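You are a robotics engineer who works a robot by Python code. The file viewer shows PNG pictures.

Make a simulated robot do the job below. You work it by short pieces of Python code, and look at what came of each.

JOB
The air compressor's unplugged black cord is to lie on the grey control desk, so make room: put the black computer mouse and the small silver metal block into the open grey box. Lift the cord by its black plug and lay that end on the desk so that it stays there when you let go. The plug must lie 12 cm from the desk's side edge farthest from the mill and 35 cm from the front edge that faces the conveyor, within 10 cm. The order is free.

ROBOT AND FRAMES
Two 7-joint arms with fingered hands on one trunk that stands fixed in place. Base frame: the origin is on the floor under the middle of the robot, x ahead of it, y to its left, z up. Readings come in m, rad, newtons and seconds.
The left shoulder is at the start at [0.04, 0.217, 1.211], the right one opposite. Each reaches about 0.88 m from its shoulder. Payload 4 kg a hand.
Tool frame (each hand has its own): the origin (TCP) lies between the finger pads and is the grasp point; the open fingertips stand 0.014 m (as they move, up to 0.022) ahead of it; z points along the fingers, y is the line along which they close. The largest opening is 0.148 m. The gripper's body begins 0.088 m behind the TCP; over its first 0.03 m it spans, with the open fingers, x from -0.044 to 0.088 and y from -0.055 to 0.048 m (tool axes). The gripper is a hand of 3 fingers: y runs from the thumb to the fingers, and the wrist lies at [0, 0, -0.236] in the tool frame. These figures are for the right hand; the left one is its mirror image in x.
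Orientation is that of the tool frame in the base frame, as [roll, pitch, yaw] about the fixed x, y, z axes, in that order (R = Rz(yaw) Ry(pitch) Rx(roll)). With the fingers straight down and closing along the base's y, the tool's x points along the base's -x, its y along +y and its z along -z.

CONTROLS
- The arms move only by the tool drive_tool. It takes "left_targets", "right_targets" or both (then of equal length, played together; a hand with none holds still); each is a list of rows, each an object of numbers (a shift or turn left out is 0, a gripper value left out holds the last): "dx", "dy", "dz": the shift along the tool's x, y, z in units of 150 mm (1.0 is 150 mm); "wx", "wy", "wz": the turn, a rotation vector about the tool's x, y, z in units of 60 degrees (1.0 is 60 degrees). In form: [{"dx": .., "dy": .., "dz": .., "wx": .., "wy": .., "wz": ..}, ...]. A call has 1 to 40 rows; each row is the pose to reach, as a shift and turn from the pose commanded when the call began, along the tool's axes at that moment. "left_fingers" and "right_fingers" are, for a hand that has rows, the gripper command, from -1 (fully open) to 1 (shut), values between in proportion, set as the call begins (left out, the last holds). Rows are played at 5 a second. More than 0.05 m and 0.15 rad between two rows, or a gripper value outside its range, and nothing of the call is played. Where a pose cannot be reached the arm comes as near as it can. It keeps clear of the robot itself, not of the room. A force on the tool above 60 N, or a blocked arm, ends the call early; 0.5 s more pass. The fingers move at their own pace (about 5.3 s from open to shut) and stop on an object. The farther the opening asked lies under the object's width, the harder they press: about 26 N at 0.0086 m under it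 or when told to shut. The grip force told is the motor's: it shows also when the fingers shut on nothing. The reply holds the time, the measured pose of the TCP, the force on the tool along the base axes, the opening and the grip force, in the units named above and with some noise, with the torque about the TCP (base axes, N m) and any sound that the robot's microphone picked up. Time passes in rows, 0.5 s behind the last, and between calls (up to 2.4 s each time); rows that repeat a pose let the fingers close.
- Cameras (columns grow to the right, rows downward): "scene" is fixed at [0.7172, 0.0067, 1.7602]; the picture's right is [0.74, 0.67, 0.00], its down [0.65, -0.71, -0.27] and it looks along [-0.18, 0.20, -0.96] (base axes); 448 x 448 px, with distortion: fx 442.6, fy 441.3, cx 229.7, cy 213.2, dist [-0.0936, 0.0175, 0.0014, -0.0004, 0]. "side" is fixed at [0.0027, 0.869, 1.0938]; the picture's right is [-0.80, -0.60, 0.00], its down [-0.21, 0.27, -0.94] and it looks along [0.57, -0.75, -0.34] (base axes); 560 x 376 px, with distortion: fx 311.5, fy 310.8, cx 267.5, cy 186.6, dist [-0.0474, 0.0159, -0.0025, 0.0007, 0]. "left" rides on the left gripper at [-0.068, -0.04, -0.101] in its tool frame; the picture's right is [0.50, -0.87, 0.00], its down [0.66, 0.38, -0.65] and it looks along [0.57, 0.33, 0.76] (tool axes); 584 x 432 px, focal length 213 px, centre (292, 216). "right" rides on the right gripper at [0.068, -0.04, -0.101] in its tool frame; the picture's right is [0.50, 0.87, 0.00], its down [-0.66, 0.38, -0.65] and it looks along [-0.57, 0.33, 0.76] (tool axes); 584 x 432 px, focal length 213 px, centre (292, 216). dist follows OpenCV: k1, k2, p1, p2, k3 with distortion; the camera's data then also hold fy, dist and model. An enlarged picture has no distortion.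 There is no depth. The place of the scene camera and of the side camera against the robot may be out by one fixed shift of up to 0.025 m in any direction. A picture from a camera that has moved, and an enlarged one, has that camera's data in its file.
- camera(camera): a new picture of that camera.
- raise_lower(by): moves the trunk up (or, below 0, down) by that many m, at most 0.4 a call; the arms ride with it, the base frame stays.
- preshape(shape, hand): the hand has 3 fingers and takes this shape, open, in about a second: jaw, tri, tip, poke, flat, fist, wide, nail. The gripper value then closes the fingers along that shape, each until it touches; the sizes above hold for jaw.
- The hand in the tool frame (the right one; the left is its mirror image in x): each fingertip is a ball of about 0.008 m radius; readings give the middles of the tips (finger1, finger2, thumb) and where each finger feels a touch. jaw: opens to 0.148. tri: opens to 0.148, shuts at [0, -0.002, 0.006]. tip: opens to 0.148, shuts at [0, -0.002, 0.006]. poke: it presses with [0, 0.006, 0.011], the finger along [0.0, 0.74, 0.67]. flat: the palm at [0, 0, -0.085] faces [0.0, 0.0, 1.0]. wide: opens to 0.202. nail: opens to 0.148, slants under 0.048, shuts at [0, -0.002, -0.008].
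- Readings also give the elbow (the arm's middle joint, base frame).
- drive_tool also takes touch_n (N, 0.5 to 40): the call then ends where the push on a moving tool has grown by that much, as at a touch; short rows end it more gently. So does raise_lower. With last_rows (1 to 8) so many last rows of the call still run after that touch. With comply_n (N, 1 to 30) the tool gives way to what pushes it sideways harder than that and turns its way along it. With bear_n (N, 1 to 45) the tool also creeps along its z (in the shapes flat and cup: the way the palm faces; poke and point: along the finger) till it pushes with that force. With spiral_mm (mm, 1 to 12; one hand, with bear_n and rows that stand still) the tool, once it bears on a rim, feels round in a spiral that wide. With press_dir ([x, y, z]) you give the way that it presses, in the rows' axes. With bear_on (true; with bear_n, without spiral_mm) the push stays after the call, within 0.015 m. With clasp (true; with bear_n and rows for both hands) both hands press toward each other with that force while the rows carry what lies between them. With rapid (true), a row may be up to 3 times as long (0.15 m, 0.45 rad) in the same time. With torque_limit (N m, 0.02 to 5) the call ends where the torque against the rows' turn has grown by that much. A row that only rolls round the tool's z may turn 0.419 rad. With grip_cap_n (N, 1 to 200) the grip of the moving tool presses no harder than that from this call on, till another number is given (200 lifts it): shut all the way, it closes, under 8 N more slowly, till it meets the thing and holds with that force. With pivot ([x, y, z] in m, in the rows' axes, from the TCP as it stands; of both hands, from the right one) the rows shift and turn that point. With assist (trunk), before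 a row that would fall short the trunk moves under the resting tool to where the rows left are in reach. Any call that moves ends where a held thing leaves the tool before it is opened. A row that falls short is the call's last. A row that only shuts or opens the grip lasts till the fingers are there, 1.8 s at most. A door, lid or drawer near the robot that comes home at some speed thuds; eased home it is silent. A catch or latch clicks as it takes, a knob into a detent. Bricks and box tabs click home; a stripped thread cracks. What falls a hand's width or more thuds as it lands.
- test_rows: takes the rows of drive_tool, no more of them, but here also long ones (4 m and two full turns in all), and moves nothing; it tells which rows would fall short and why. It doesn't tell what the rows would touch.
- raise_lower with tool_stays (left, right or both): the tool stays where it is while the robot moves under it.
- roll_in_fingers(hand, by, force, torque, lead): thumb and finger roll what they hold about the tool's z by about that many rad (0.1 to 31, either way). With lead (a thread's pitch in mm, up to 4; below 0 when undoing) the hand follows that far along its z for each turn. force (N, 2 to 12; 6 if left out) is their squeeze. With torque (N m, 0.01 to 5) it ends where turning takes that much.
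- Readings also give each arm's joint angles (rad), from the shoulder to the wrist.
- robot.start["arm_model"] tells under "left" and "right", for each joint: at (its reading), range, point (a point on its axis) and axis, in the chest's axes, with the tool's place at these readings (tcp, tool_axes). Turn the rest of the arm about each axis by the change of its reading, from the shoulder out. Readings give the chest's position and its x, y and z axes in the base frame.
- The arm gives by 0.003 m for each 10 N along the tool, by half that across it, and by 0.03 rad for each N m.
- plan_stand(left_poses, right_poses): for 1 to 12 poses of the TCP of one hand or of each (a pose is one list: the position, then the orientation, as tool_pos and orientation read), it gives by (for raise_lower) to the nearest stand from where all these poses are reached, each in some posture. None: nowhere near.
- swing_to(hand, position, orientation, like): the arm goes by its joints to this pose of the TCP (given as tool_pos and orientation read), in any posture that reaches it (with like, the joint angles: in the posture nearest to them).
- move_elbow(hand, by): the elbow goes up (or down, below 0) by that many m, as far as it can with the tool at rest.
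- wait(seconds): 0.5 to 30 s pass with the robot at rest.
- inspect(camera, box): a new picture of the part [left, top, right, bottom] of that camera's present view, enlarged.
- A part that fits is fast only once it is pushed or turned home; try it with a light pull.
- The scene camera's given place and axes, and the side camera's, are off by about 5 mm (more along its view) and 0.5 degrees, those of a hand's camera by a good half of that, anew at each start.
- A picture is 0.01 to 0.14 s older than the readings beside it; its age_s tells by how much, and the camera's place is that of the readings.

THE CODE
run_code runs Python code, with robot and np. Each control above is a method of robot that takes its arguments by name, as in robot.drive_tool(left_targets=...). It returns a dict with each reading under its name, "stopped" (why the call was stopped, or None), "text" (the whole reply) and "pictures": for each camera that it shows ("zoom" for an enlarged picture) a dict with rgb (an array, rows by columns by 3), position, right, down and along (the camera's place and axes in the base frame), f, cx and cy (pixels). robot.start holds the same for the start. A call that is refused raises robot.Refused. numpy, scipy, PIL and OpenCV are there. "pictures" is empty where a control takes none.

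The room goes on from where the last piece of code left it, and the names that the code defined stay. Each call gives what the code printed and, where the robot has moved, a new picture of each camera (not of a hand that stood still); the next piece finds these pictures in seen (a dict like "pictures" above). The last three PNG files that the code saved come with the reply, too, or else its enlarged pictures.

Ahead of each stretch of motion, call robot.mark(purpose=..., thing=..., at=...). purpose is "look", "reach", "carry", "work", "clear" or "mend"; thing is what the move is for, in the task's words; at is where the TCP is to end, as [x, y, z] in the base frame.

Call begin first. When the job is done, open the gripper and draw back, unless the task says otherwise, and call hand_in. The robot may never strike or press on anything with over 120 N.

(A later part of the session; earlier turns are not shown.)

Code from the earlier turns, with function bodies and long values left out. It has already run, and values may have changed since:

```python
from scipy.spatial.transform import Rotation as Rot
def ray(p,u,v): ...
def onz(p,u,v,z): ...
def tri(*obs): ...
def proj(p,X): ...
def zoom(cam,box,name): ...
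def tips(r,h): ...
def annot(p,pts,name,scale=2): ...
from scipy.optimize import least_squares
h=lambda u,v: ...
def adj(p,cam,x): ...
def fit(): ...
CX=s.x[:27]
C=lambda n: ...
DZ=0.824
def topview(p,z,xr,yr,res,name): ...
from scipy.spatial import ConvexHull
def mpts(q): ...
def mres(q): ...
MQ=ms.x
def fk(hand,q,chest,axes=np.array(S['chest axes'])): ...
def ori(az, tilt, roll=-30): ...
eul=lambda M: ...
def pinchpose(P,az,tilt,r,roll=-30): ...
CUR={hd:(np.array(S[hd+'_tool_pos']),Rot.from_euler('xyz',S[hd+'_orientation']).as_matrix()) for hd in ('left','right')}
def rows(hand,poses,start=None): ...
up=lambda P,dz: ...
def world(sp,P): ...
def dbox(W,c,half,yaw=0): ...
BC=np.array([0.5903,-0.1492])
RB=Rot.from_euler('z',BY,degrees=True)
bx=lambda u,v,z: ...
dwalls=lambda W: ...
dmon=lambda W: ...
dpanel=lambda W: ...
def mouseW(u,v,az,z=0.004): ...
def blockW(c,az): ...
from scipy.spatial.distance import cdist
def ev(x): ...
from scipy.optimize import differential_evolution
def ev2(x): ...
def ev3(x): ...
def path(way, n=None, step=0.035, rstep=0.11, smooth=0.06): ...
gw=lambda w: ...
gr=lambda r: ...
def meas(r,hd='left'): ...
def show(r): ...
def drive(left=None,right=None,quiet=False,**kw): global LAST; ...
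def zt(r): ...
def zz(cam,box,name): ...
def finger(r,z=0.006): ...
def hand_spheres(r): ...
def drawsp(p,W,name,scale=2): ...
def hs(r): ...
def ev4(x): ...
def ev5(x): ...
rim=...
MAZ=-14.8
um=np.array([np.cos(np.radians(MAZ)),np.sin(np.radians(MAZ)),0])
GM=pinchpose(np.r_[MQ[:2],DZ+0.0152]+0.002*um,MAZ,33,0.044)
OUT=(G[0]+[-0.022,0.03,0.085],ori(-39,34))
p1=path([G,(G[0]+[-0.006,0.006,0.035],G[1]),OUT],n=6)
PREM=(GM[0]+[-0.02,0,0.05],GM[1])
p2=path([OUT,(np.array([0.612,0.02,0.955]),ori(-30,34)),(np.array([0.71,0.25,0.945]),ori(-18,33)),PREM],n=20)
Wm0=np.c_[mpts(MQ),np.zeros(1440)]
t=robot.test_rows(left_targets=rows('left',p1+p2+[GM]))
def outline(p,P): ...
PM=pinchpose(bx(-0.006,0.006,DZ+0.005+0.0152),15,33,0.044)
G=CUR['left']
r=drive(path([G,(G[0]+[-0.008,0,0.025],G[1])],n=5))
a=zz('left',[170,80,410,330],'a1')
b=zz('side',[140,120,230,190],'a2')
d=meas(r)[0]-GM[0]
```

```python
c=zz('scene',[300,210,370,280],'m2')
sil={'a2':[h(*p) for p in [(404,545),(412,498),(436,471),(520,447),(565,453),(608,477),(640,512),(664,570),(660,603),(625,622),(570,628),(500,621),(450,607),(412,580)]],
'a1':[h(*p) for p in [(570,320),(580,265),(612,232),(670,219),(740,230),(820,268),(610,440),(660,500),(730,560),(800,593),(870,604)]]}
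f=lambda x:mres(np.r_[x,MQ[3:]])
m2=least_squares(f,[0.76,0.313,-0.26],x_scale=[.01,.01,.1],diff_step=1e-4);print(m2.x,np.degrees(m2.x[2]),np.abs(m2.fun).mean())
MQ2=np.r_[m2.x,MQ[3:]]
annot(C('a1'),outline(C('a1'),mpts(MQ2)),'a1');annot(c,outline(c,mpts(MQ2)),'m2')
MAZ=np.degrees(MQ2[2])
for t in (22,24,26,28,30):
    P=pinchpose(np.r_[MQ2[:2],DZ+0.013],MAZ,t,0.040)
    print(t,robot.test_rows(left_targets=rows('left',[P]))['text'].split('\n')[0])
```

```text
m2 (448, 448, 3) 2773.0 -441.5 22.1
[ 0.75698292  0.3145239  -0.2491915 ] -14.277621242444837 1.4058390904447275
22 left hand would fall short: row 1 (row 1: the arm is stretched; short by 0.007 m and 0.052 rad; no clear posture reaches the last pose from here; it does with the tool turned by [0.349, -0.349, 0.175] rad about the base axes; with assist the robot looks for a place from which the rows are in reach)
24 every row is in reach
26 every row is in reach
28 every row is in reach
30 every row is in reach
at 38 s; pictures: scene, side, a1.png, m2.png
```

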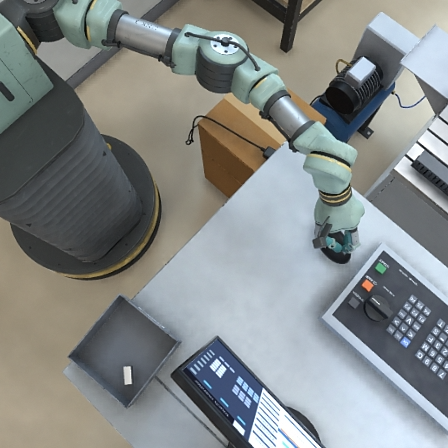

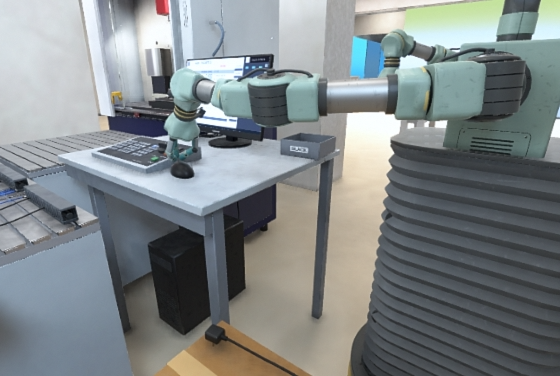

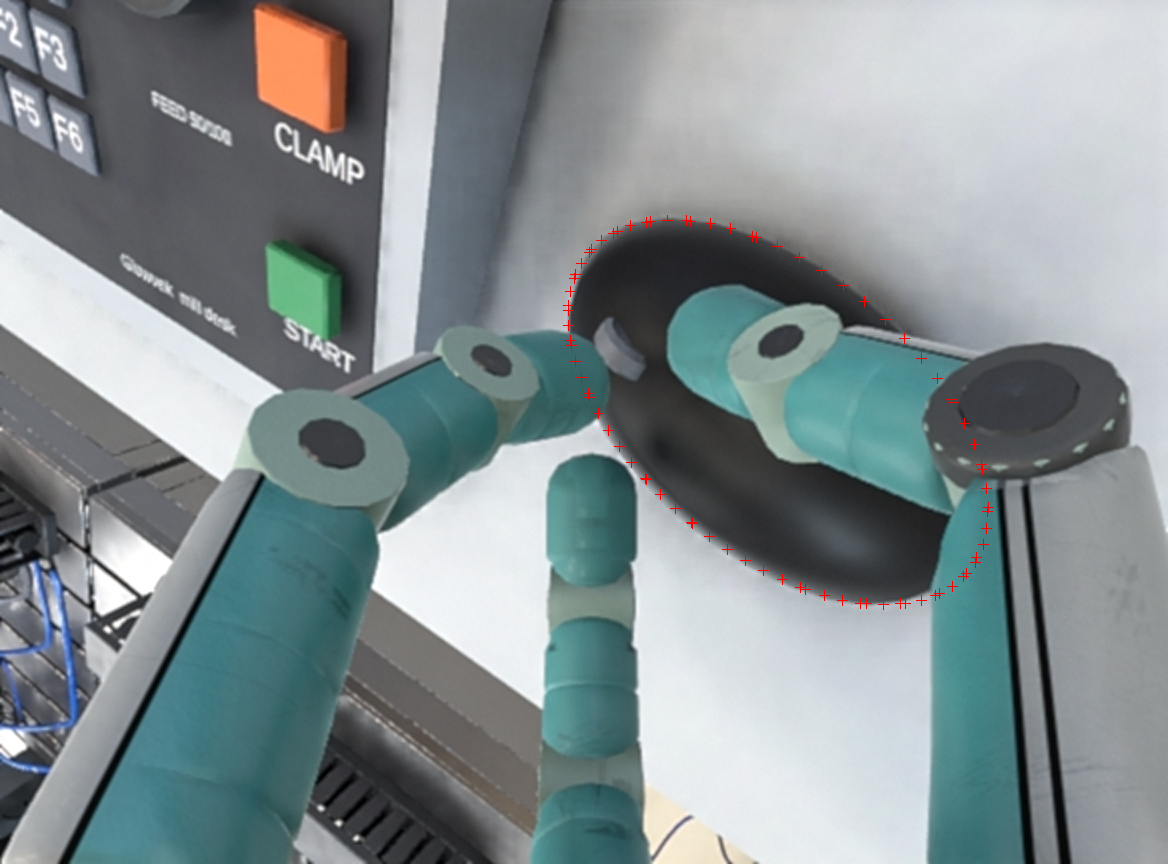

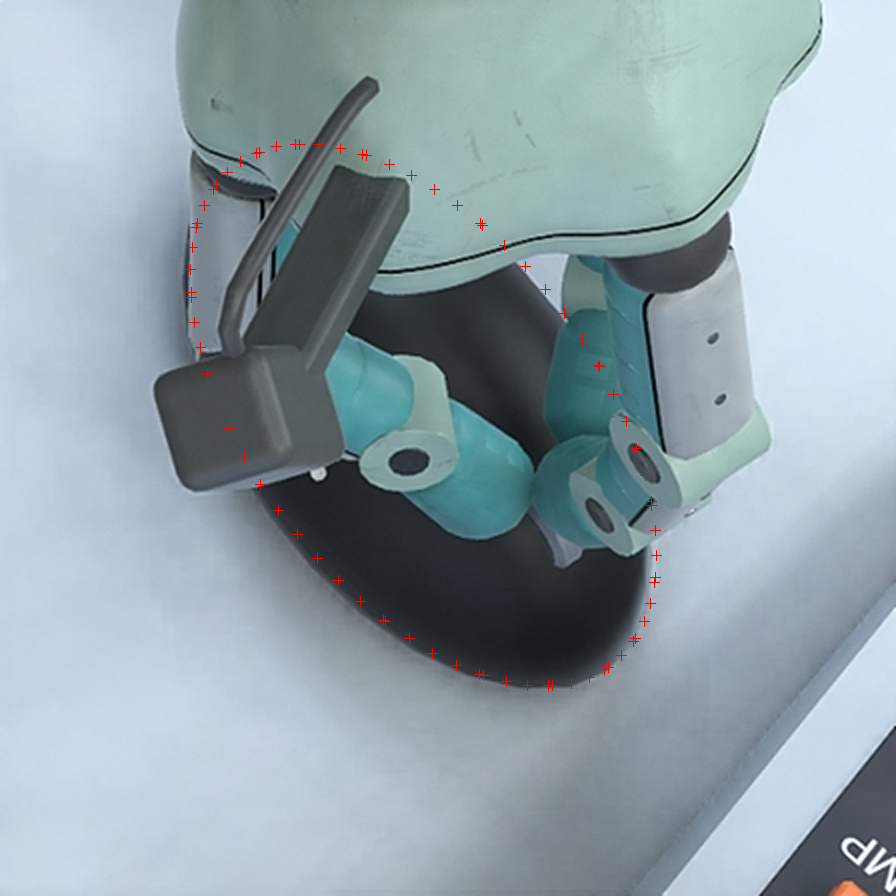

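```python
GM=pinchpose(np.r_[MQ2[:2],DZ+0.0115],MAZ,31,0.043)
robot.mark(purpose='mend',thing='black computer mouse',at=GM[0].tolist())
G=CUR['left'];A1=(np.r_[GM[0][:2],G[0][2]+0.002],GM[1])
pl=path([G,A1],n=9)+path([A1,up(GM,0.0027)],n=8)
r=drive(pl,left_fingers=gr(0.051),touch_n=4)
print(np.round(tips(r,'left'),4))
if np.linalg.norm(meas(r)[0]-GM[0])<0.006:
    r=drive(path([CUR['left'],GM],n=4)+[GM]*3,left_fingers=gr(0.037),grip_cap_n=14)
    print(np.round(tips(r,'left'),4))
a=zz('left',[170,80,410,330],'a1');b=zz('side',[140,120,230,190],'a2')
annot(a,outline(a,mpts(MQ2))+tips(r,'left'),'a1');annot(b,outline(b,mpts(MQ2))+tips(r,'left'),'a2')
```

```text
stopped: None
time: 41.3
left_tool_pos: [0.7726, 0.3111, 0.8551]
left_orientation: [2.851, 0.467, 2.305]
left_wrist_force: [-0.9, -0.1, -0.6]
left_ft_torque: [0.01, 0.01, 0.0]
left_gripper_width: 0.0855
left_grasp_force: 0.1
left_shape: jaw
left_fingertips: [[-0.0436, 0.0247, 0.0063], [0.0438, 0.0253, 0.0063], [-0.0001, -0.0511, 0.0062]]
left_joint angles: [1.443, 0.511, -1.304, 0.738, -2.121, 1.267, -2.494]
left_elbow: [0.3709, 0.3722, 1.0526]
left joints allow a turn about the tool's z of: [0.524, -5.76]
chest position: [0.0056, -0.0006, 1.0868]
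err [0.0008 0.0004 0.0007] [-0.004 -0.002  0.005]
[[0.8173 0.2996 0.8757]
 [0.7654 0.358  0.8365]
 [0.7438 0.2725 0.8368]]
stopped: None
time: 43.9
left_tool_pos: [0.7712, 0.3103, 0.8538]
left_orientation: [2.853, 0.468, 2.301]
left_wrist_force: [-0.1, -0.9, 2.9]
left_mean force: [0.41, -0.34, 2.5]
left_ft_torque: [-0.06, 0.09, 0.0]
left_gripper_width: 0.0588
left_grasp_force: 4.2
left_shape: jaw
left_fingertips: [[-0.0249, 0.015, 0.0037], [0.0331, 0.0222, 0.0056], [-0.0003, -0.0383, 0.0064]]
left_touch: [-, [0.0311, 0.0169, 0.0065], [0.0024, -0.0344, 0.0074]]
left_joint angles: [1.44, 0.511, -1.302, 0.737, -2.119, 1.264, -2.494]
left_elbow: [0.3719, 0.3694, 1.0518]
left joints allow a turn about the tool's z of: [0.524, -5.76]
chest position: [0.0052, -0.0008, 1.0868]
err [-0.0006 -0.0004  0.0021] [-0.006 -0.002 -0.   ]
[[0.7973 0.3043 0.8657]
 [0.7683 0.3479 0.8397]
 [0.7505 0.2811 0.8387]]
a1 (432, 584, 3) 368.3 295.5 235.0
a2 (375, 560, 3) 1653.2 721.0 356.4
at 44 s; pictures: scene, left, side, a1.png, a2.png
```

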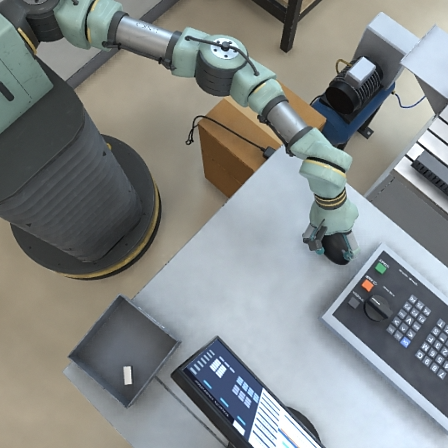

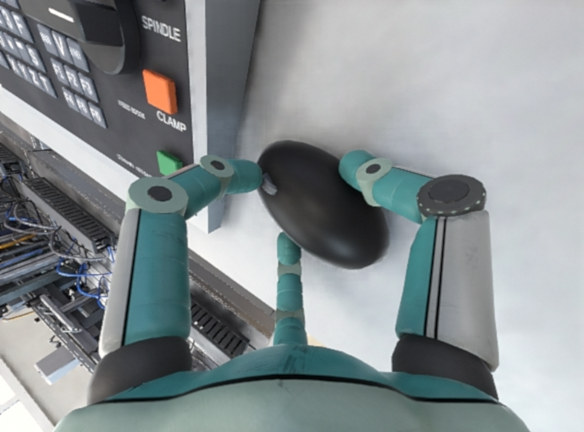

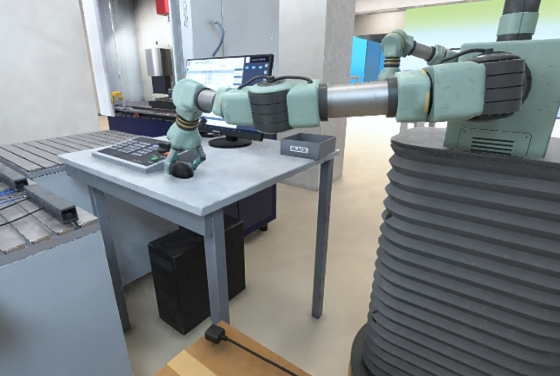

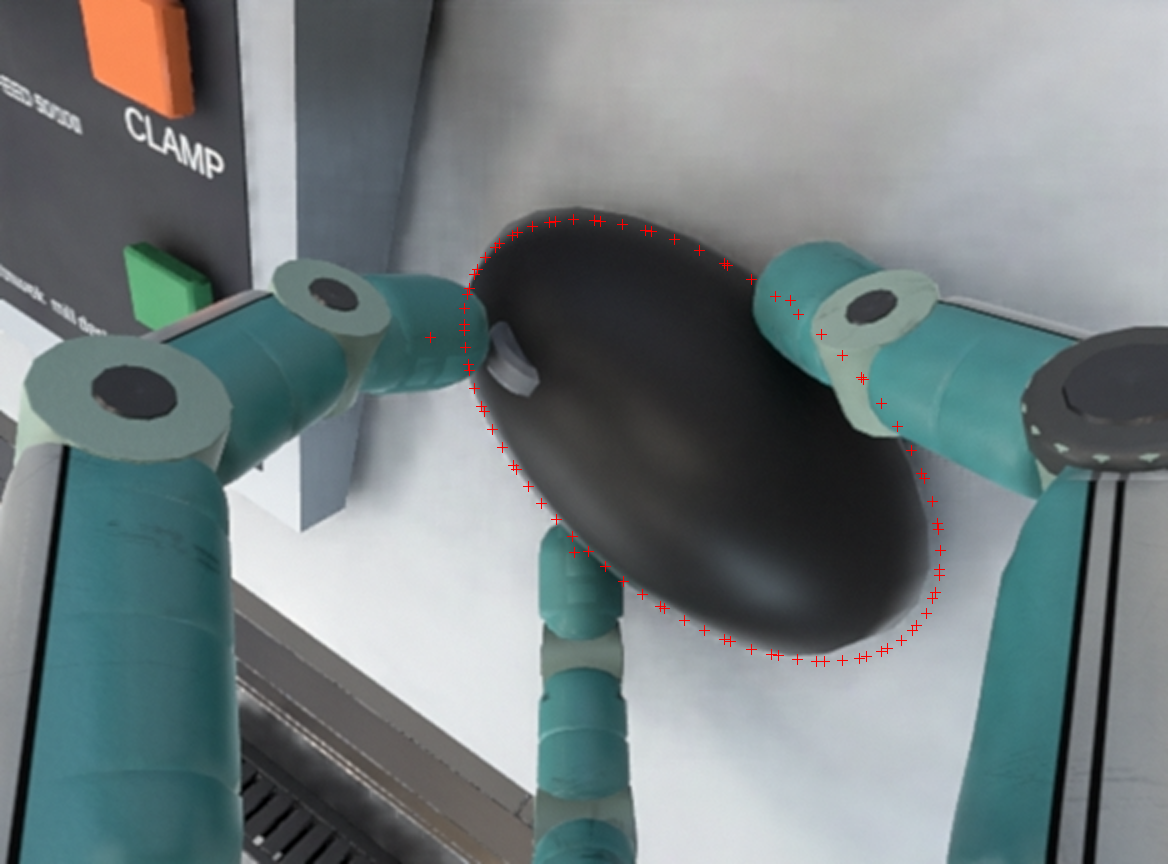

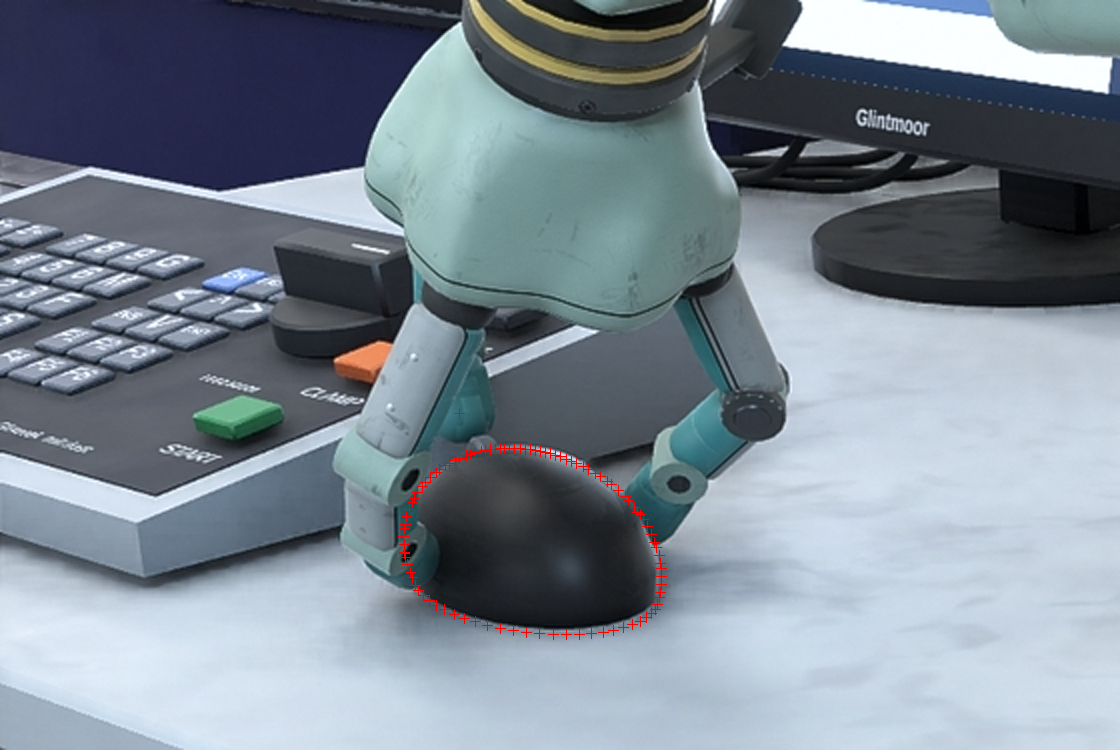

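```python
robot.mark(purpose='carry',thing='black computer mouse',at=PM[0].tolist())
G=CUR['left'];M0=meas(r)
r=drive(path([G,(G[0]+[-0.008,-0.003,0.026],G[1])],n=6))
a=zz('left',[170,80,410,330],'a1');b=zz('side',[140,120,230,190],'a2')
d=meas(r)[0]-M0[0]
annot(a,outline(a,mpts(MQ2)+d)+tips(r,'left'),'a1');annot(b,outline(b,mpts(MQ2)+d)+tips(r,'left'),'a2')
```

```text
stopped: None
time: 45.6
left_tool_pos: [0.7637, 0.3057, 0.8792]
left_orientation: [2.849, 0.466, 2.302]
left_wrist_force: [-0.1, -0.3, -1.0]
left_ft_torque: [0.04, -0.04, 0.01]
left_gripper_width: 0.0595
left_grasp_force: 4.7
left_shape: jaw
left_fingertips: [[-0.0259, 0.015, 0.0048], [0.0352, 0.0197, 0.0062], [0.0002, -0.0402, 0.0061]]
left_touch: [-, [0.0319, 0.0136, 0.0077], [0.0034, -0.0356, 0.0082]]
left_joint angles: [1.477, 0.553, -1.325, 0.841, -2.14, 1.312, -2.438]
left_elbow: [0.3667, 0.3828, 1.064]
left joints allow a turn about the tool's z of: [0.524, -5.76]
chest position: [0.0057, -0.0005, 1.0868]
err [-0.0001 -0.002   0.0015] [-0.002 -0.003  0.003]
a1 (432, 584, 3) 368.3 295.5 235.0
a2 (375, 560, 3) 1653.2 721.0 356.4
at 46 s; pictures: scene, left, side, a1.png, a2.png
```

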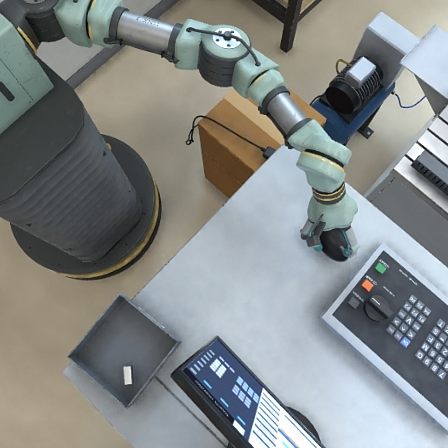

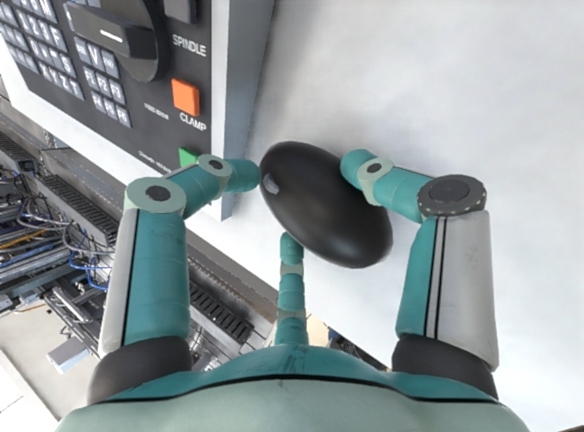

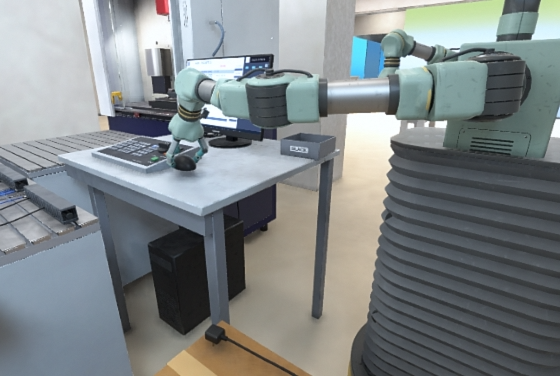

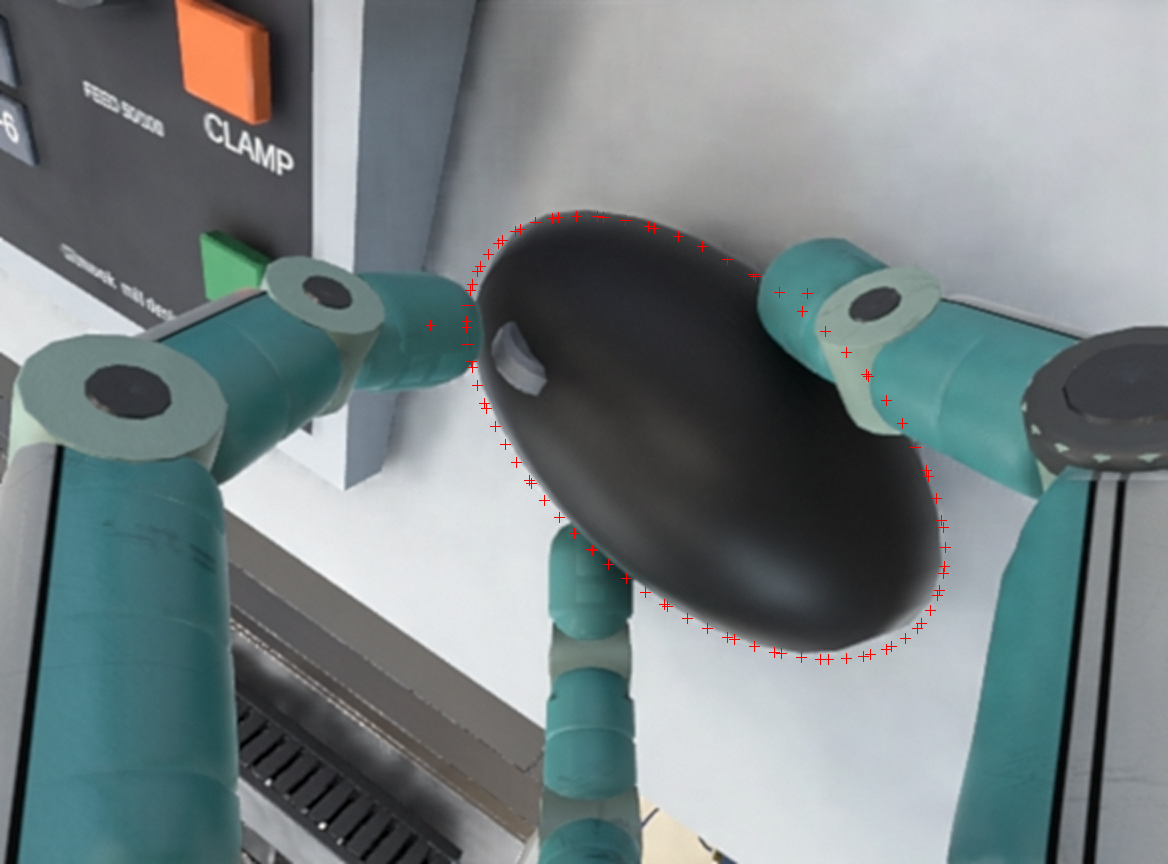

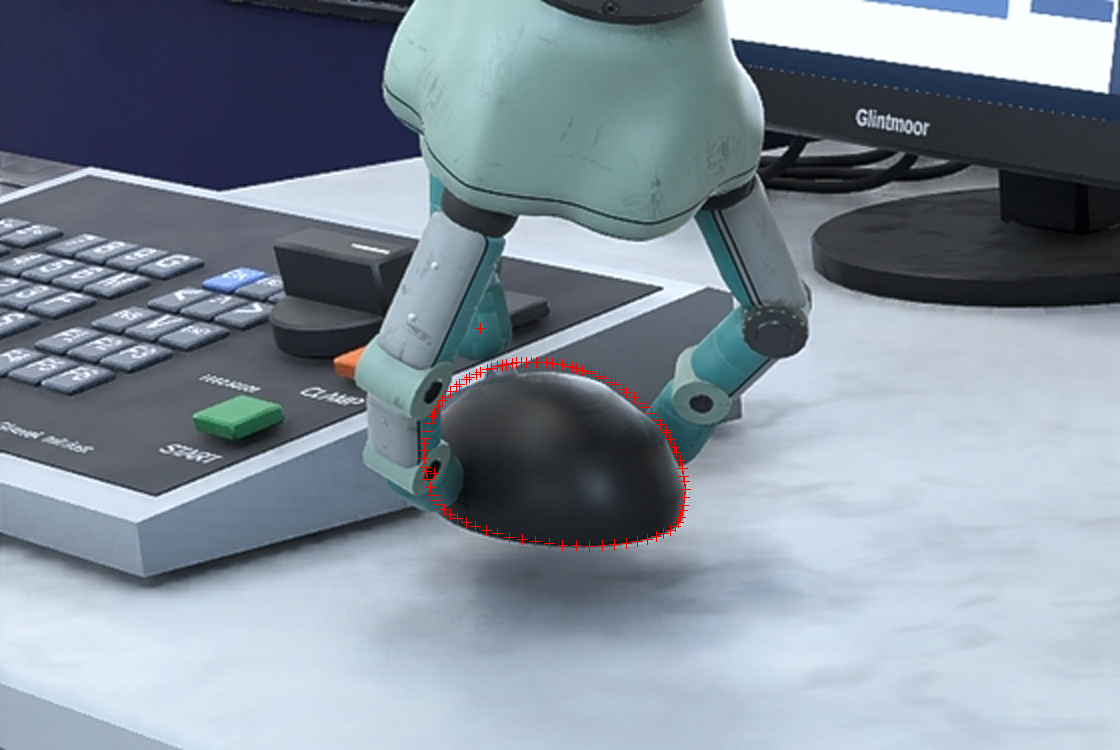

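```python
HM=hs(0.048);CB=bx(0.0336,-0.0388,DZ+0.015)
def ev6(x):
    u,v,az=x
    Wm=mouseW(u,v,az,0.005);H1=world(HM,pinchpose(bx(u,v,DZ+0.005+0.0135),az,31,0.043))
    return np.array([dwalls(Wm),dwalls(H1),dbox(H1,CB,[.017,.007,.01],-41.3),dbox(Wm,CB,[.017,.007,.01],-41.3)+0.001,dmon(H1)-0.02])
o=differential_evolution(lambda x:-ev6(x).min(),[(-.02,.02),(-.01,.025),(0,35)],seed=1,maxiter=40,polish=False);print(o.x,ev6(o.x))
PM=pinchpose(bx(o.x[0],o.x[1],DZ+0.005+0.0135),o.x[2],31,0.043)
G=CUR['left']
pl=path([G,(np.array([0.635,0.15,0.895]),ori(-4,31)),(np.array([0.595,0.02,0.945]),ori(5,31)),(PM[0]+[-0.003,0,0.09],PM[1]),up(PM,0.05)],n=26,smooth=0.04)
Mt=(mpts(MQ2)[::3]-M0[0])@M0[1];Mt=np.c_[Mt,np.zeros(len(Mt))]
H=hs([0.03,0.04,0.04]);ok=True
for P in pl:
    W=world(H,P);Wm=world(Mt,P);e=(dwalls(W),dwalls(Wm),dmon(W),dmon(Wm));print(P[0].round(3),np.round(e,3));ok&=min(e)>0.012
t=robot.test_rows(left_targets=rows('left',pl+[PM]));print(t['text'])
assert ok and 'every row is in reach' in t['text']
robot.mark(purpose='carry',thing='black computer mouse',at=PM[0].tolist())
r=drive(pl)
a=adj(robot.camera(camera='left')['pictures']['left'],'left',CX);annot(a,rim+outline(a,world(Mt,meas(r))[:,:3]),'a1')
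b=zz('side',[255,105,355,175],'a2');annot(b,outline(b,world(Mt,meas(r))[:,:3]),'a2')
c=zz('scene',[50,275,200,425],'a3')
```

```text
[-5.99000381e-03  7.06252293e-03  1.57597097e+01] [0.01469493 0.00818474 0.00827094 0.01143489 0.03029441]
[0.762 0.306 0.878] [0.306 0.353 0.215 0.279]
[0.758 0.3   0.879] [0.3   0.347 0.21  0.273]
[0.751 0.292 0.879] [0.291 0.337 0.201 0.265]
[0.741 0.28  0.881] [0.279 0.323 0.188 0.253]
[0.729 0.265 0.882] [0.264 0.306 0.173 0.238]
[0.714 0.247 0.884] [0.247 0.285 0.155 0.219]
[0.697 0.226 0.887] [0.228 0.262 0.136 0.198]
[0.679 0.204 0.889] [0.21  0.24  0.119 0.178]
[0.662 0.182 0.892] [0.19  0.217 0.107 0.159]
[0.645 0.161 0.895] [0.169 0.196 0.098 0.141]
[0.632 0.137 0.901] [0.147 0.174 0.09  0.124]
[0.624 0.113 0.909] [0.125 0.15  0.085 0.106]
[0.616 0.088 0.919] [0.106 0.126 0.084 0.09 ]
[0.608 0.063 0.929] [0.088 0.103 0.078 0.078]
[0.601 0.037 0.938] [0.071 0.081 0.069 0.07 ]
[0.596 0.011 0.944] [0.054 0.059 0.064 0.067]
[ 0.595 -0.016  0.946] [0.04  0.039 0.064 0.066]
[ 0.595 -0.044  0.947] [0.039 0.033 0.064 0.067]
[ 0.595 -0.072  0.947] [0.047 0.033 0.065 0.067]
[ 0.595 -0.099  0.947] [0.039 0.034 0.065 0.067]
[ 0.596 -0.12   0.945] [0.04  0.035 0.064 0.067]
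[ 0.596 -0.132  0.938] [0.038 0.028 0.064 0.066]
[ 0.597 -0.136  0.927] [0.034 0.021 0.064 0.066]
[ 0.598 -0.138  0.917] [0.03  0.017 0.063 0.065]
[ 0.598 -0.138  0.911] [0.028 0.015 0.063 0.065]
[ 0.598 -0.139  0.909] [0.027 0.015 0.063 0.065]
every row is in reach
left fingertips at the last pose, as now bent (base frame): [[0.626, -0.131, 0.87], [0.575, -0.109, 0.844], [0.594, -0.176, 0.844]]
stopped: None
time: 52.0
left_tool_pos: [0.5977, -0.1391, 0.9093]
left_orientation: [2.848, 0.459, 2.824]
left_wrist_force: [-0.4, -0.8, -0.4]
left_ft_torque: [-0.01, 0.0, 0.03]
left_gripper_width: 0.0596
left_grasp_force: 4.3
left_shape: jaw
left_fingertips: [[-0.0259, 0.015, 0.0048], [0.0356, 0.0207, 0.0061], [0.0002, -0.0402, 0.0061]]
left_touch: [-, [0.0318, 0.0165, 0.0088], [0.0034, -0.0347, 0.0078]]
left_joint angles: [1.721, -0.262, -1.716, 1.087, -2.471, 1.82, -1.019]
left_elbow: [0.3817, 0.0927, 1.1356]
left joints allow a turn about the tool's z of: [2.094, -4.189]
chest position: [0.0049, -0.003, 1.0865]
err [-0.0008 -0.0006  0.0006] [0.003 0.003 0.001]
a2 (375, 560, 3) 1659.3 79.2 437.1
a3 (448, 448, 3) 1256.6 530.3 -176.3
at 52 s; pictures: scene, left, side, a1.png, a2.png, a3.png
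```

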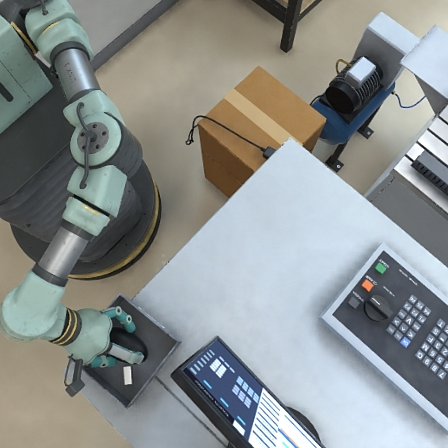

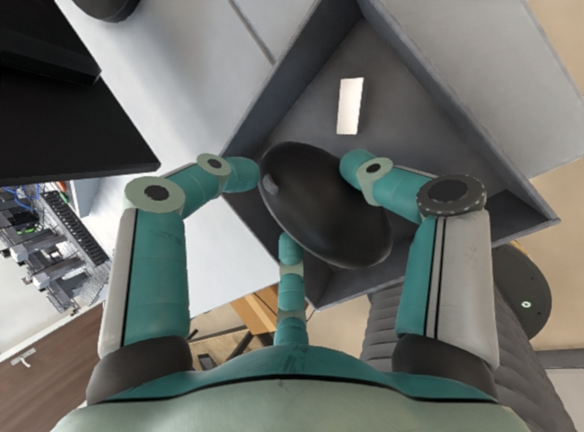

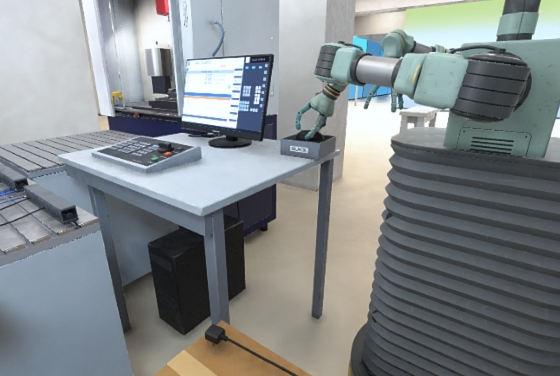

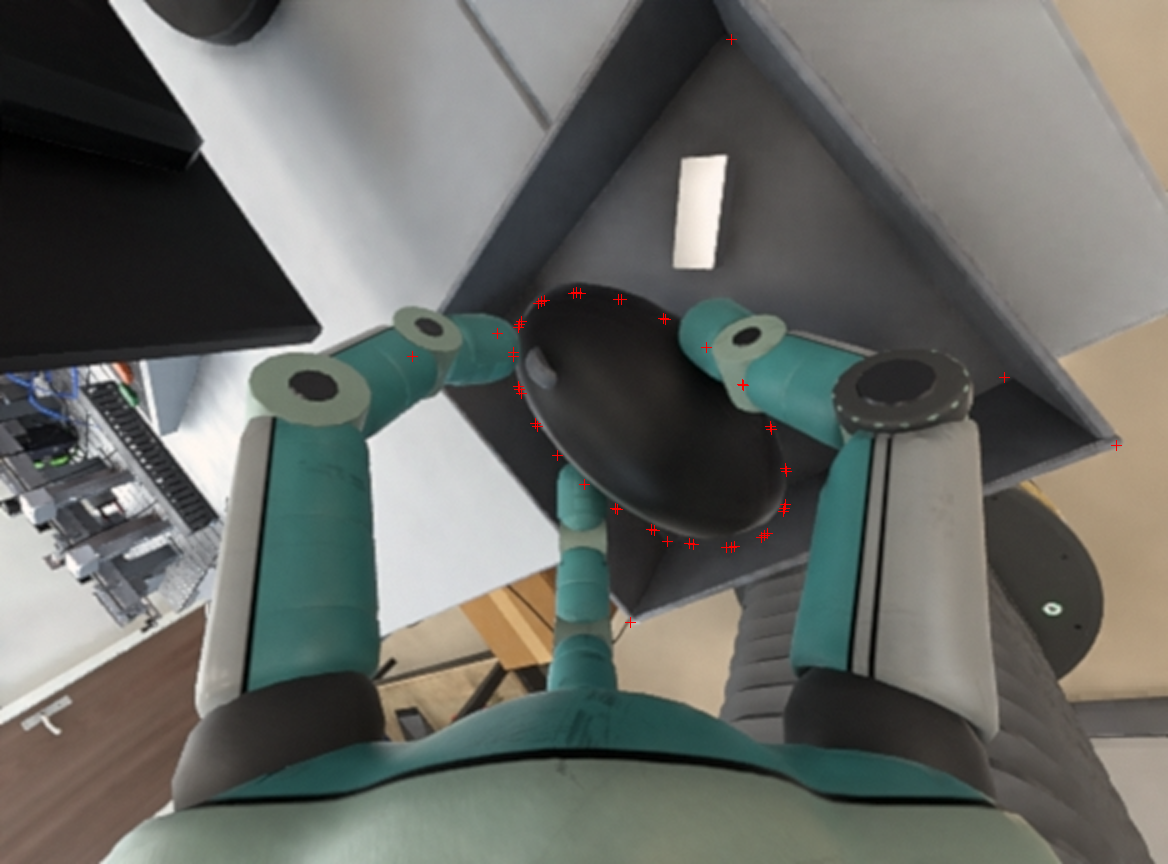

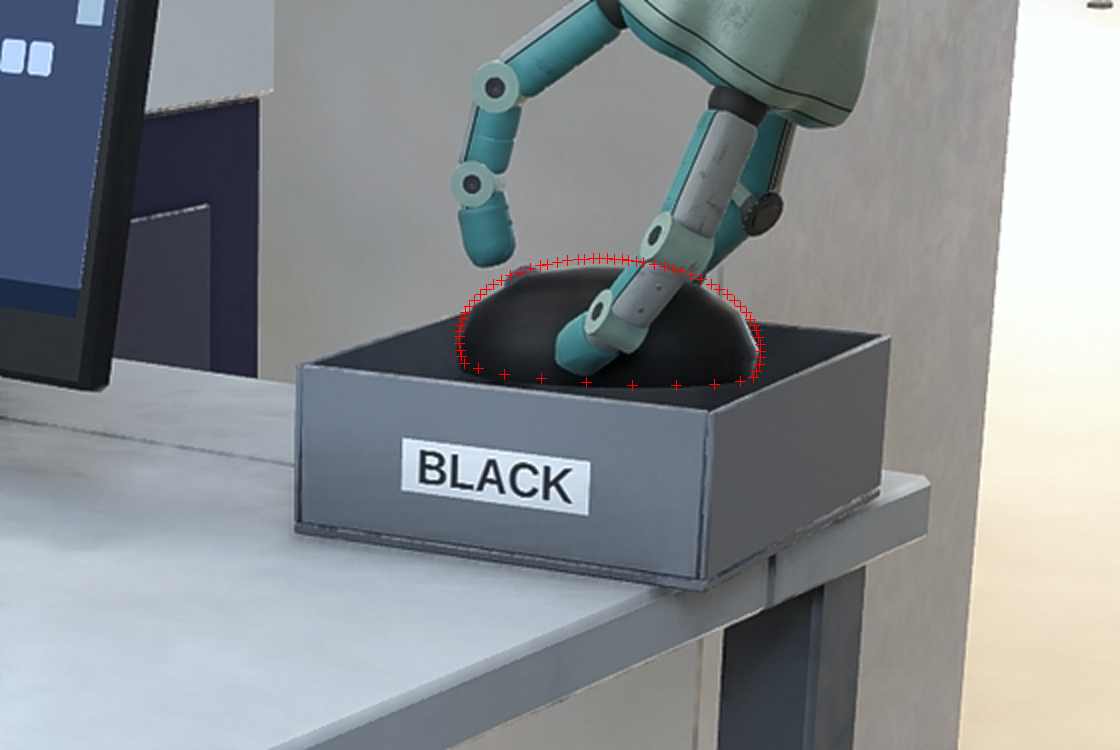

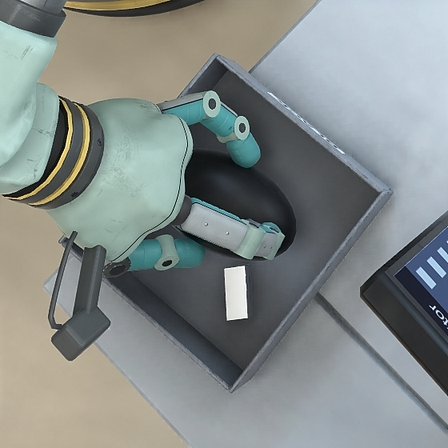

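```python
r=drive(path([CUR['left'],up(PM,-0.001)],n=10),touch_n=2.0)
print(meas(r)[0]-PM[0])
if abs(meas(r)[0][2]-PM[0][2])<0.007:
    robot.mark(purpose='clear',thing='black computer mouse',at=(PM[0]+[-0.01,0.01,0.09]).tolist())
    r=drive([CUR['left']]*2+[up(CUR['left'],0.001),up(CUR['left'],0.002),up(CUR['left'],0.004)],left_fingers=gr(0.048))
c=zz('scene',[50,275,200,425],'a3')
```

```text
stopped: None
time: 55.0
left_tool_pos: [0.5991, -0.1378, 0.8586]
left_orientation: [2.848, 0.461, 2.824]
left_wrist_force: [0.6, -0.2, 1.5]
left_ft_torque: [-0.01, 0.02, 0.01]
left_gripper_width: 0.0595
left_grasp_force: 4.2
left_shape: jaw
left_fingertips: [[-0.0259, 0.015, 0.0048], [0.0337, 0.0205, 0.0069], [0.0002, -0.0402, 0.0061]]
left_touch: [-, [0.0321, 0.0154, 0.0075], [0.0032, -0.0352, 0.0079]]
left_joint angles: [1.63, -0.267, -1.759, 1.082, -2.512, 1.756, -0.953]
left_elbow: [0.3864, 0.0939, 1.1036]
left joints allow a turn about the tool's z of: [2.269, -4.014]
chest position: [0.0047, -0.003, 1.0865]
err [0.0006 0.0007 0.0009] [0.002 0.001 0.001]
[ 0.0006091   0.00070885 -0.00011632]
stopped: None
time: 57.1
left_tool_pos: [0.5975, -0.1386, 0.8621]
left_orientation: [2.848, 0.459, 2.824]
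left_wrist_force: [0.1, -0.3, -0.7]
left_ft_torque: [0.01, 0.03, 0.02]
left_gripper_width: 0.0804
left_grasp_force: 0.1
left_shape: jaw
left_fingertips: [[-0.041, 0.024, 0.0055], [0.0414, 0.024, 0.006], [0.0007, -0.0478, 0.0061]]
left_joint angles: [1.637, -0.265, -1.758, 1.087, -2.508, 1.759, -0.955]
left_elbow: [0.3815, 0.0918, 1.1054]
left joints allow a turn about the tool's z of: [2.269, -4.014]
chest position: [0.0048, -0.003, 1.0865]
err [-0.001  -0.0001  0.0004] [0.003 0.003 0.001]
a3 (448, 448, 3) 1256.6 530.3 -176.3
at 57 s; pictures: scene, left, side, a3.png
```

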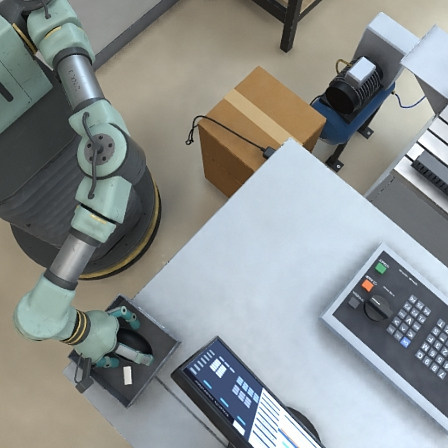

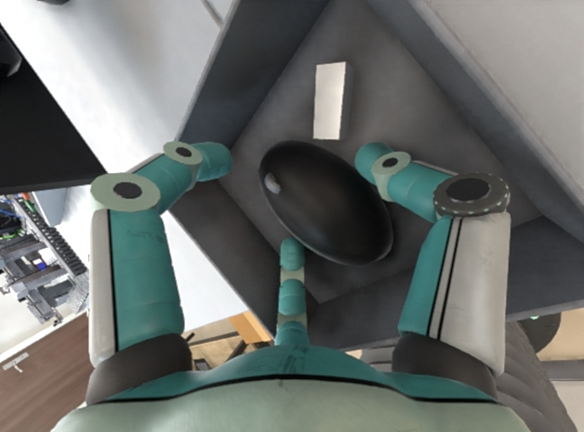

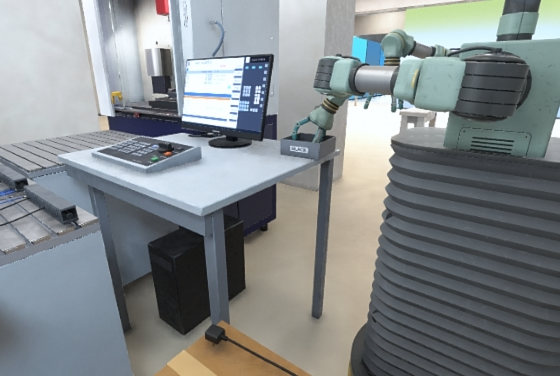

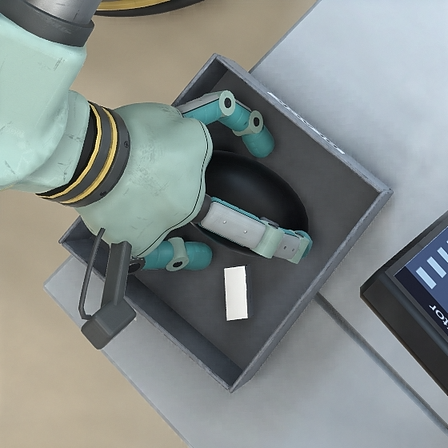

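```python
sph=np.random.RandomState(0).randn(150,3);sph/=np.linalg.norm(sph,axis=1)[:,None]
def ppts(q):
    x,y,z,yaw,pit,a,b,c,e=q
    P=np.concatenate([sph*e+[i*(a-e),j*(b-e),k*(c-e)] for i in (-1,1) for j in (-1,1) for k in (-1,1)])
    return Rot.from_euler('yz',[pit,yaw]).apply(P)+[x,y,z]
psil={'z4':[(95,150),(99,132),(130,96),(162,62),(180,57),(225,75),(275,98),(284,120),(222,240),(205,246),(150,221),(103,197),(96,180)],
'z2':[(288,111),(300,125),(312,143),(289,167),(277,153),(264,137),(276,123)],'z1':[(261,257),(268,242),(277,231),(290,237),(270,267)]}
def pres(q):
    P=ppts(q);r=[]
    for n,pts in psil.items():
        p=C(n);H=ConvexHull(proj(p,P).T).equations
        r+=list((np.array(pts)@H[:,:2].T+H[:,2]).max(1)/p['f']*1000)
    return np.r_[r,q[4]*5,(q[8]-.005)*500]
ps=least_squares(pres,[0.4545,0.4945,0.527,0.14,0.01,.019,.018,.011,.005],x_scale=[.01,.01,.01,.1,.1,.01,.01,.01,.01]);PQ=ps.x
print(PQ.round(4),np.degrees(PQ[3:5]),np.abs(ps.fun).mean())
PAZ=8;upv=np.array([np.cos(np.radians(PAZ)),np.sin(np.radians(PAZ)),0])
def plugpose(c,az,tilt=10):
    M=ori(az,tilt,90);u=np.array([np.cos(np.radians(az)),np.sin(np.radians(az)),0])
    return np.array(c)-0.002*u-M[:,2]*0.006,M
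GP=plugpose(PQ[:3],PAZ)
ddesk=lambda W:min(dbox(W,[0.93,0.0835,0.812],[0.41,0.3645,0.014]),dbox(W,[0.93,0.415,0.76],[0.40,0.015,0.04]),dbox(W,[0.55,0.39,0.4],[0.022,0.025,0.4]))
G=CUR['left']
OUT=(G[0]+[-0.012,0.008,0.085],G[1])
p1=path([G,(G[0]+[-0.001,0,0.05],G[1]),OUT],n=6)
PREP=(GP[0]+[-0.014,0.002,0.055],GP[1])
p2=path([OUT,(np.array([0.49,0.16,0.97]),ori(15,24,10)),(np.array([0.42,0.47,0.90]),ori(10,14,60)),(np.array([0.41,0.51,0.70]),GP[1]),PREP],n=32,smooth=0.06)
H=hs(0.048)
print([round(dwalls(world(H,P)),3) for P in p1])
for P in p2+[GP]:
    W=world(H,P);print(P[0].round(3),round(dwalls(W),3),round(dmon(W),3),round(ddesk(W),3))
print(robot.test_rows(left_targets=rows('left',p1+p2+[GP]))['text'])
LP=plugpose([0.65,0.10,0.857],-45)
print(robot.test_rows(left_targets=rows('left',p2[::3]+[GP,(np.array([0.41,0.5,0.9]),GP[1]),up(LP,0.06),LP]))['text'])
```

```text
[ 0.4524  0.4965  0.5314  0.1808 -0.0159  0.0188  0.0164  0.0112  0.0025] [10.35720932 -0.91142102] 0.5266889284683691
[np.float64(0.009), np.float64(0.014), np.float64(0.02), np.float64(0.025), np.float64(0.036), np.float64(0.041)]
[ 0.585 -0.127  0.947] 0.04 0.063 0.094
[ 0.583 -0.12   0.948] 0.038 0.066 0.095
[ 0.579 -0.108  0.949] 0.037 0.07 0.095
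[ 0.573 -0.091  0.95 ] 0.04 0.076 0.096
[ 0.566 -0.07   0.952] 0.05 0.084 0.097
[ 0.558 -0.044  0.954] 0.05 0.093 0.098
[ 0.548 -0.014  0.956] 0.053 0.105 0.1
[0.536 0.021 0.959] 0.072 0.119 0.104
[0.524 0.058 0.962] 0.102 0.128 0.109
[0.512 0.095 0.964] 0.136 0.146 0.115
[0.5   0.132 0.965] 0.17 0.174 0.121
[0.49  0.17  0.963] 0.205 0.207 0.125
[0.48  0.207 0.958] 0.24 0.238 0.123
[0.471 0.244 0.951] 0.276 0.266 0.118
[0.463 0.282 0.942] 0.312 0.297 0.112
[0.454 0.319 0.934] 0.35 0.331 0.105
[0.446 0.356 0.925] 0.389 0.368 0.099
[0.438 0.392 0.916] 0.428 0.405 0.093
[0.43  0.425 0.903] 0.465 0.44 0.084
[0.424 0.452 0.884] 0.493 0.471 0.071
[0.42  0.471 0.856] 0.506 0.494 0.056
[0.417 0.483 0.823] 0.514 0.511 0.051
[0.415 0.492 0.786] 0.518 0.526 0.052
[0.414 0.499 0.748] 0.522 0.533 0.058
[0.415 0.502 0.712] 0.526 0.538 0.068
[0.418 0.504 0.681] 0.53 0.537 0.082
[0.423 0.503 0.654] 0.53 0.534 0.082
[0.427 0.502 0.633] 0.528 0.53 0.085
[0.43  0.5   0.616] 0.526 0.528 0.086
[0.433 0.499 0.603] 0.524 0.526 0.081
[0.435 0.498 0.595] 0.523 0.525 0.078
[0.435 0.498 0.592] 0.523 0.525 0.077
[0.449 0.496 0.537] 0.521 0.523 0.066
every row is in reach
left fingertips at the last pose, as now bent (base frame): [[0.422, 0.533, 0.527], [0.433, 0.451, 0.527], [0.498, 0.503, 0.54]]
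every row is in reach
left fingertips at the last pose, as now bent (base frame): [[0.661, 0.147, 0.853], [0.602, 0.089, 0.853], [0.682, 0.068, 0.866]]
at 57 s; pictures: scene, side
```

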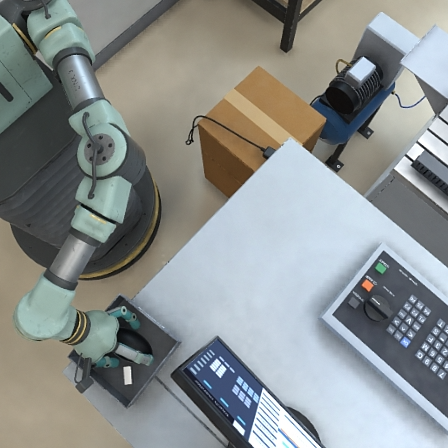

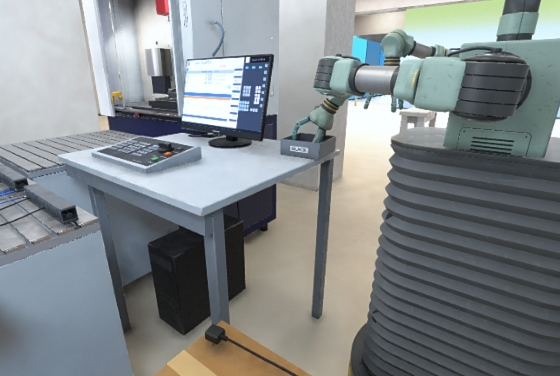

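```python
robot.mark(purpose='clear',thing='black computer mouse',at=OUT[0].tolist())
r=drive(p1,quiet=True)
assert not r['stopped']
robot.mark(purpose='reach',thing='black plug',at=GP[0].tolist())
r=drive(p2,left_fingers=gr(0.042))
a=zz('left',[190,90,390,270],'a1');b=zz('side',[165,270,285,370],'a2')
annot(a,outline(a,ppts(PQ))+tips(r,'left'),'a1');annot(b,outline(b,ppts(PQ))+tips(r,'left'),'a2')
c=zz('scene',[50,275,200,425],'a3')
```

```text
err [-0.0005  0.0011  0.0012] [0.003 0.003 0.001]
stopped: None
time: 66.1
left_tool_pos: [0.4356, 0.4978, 0.5923]
left_orientation: [-2.968, 0.001, -1.438]
left_wrist_force: [0.2, 0.9, 1.2]
left_ft_torque: [-0.01, 0.03, -0.03]
left_gripper_width: 0.0674
left_grasp_force: 0.1
left_shape: jaw
left_fingertips: [[-0.0362, 0.021, 0.006], [0.0353, 0.0209, 0.0056], [0.0001, -0.0414, 0.0059]]
left_joint angles: [0.962, 1.187, -1.609, 1.48, -2.136, 0.935, 0.321]
left_elbow: [0.1716, 0.5437, 0.9928]
left joints allow a turn about the tool's z of: [3.491, -2.793]
chest position: [0.0044, 0.0001, 1.0866]
err [ 0.0002 -0.0003 -0.    ] [ 0.001  0.001 -0.007]
a1 (432, 584, 3) 511.6 296.8 302.4
a2 (375, 560, 3) 1120.6 436.8 -302.5
a3 (448, 448, 3) 1256.6 530.3 -176.3
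at 66 s; pictures: scene, left, side, a1.png, a2.png, a3.png
```

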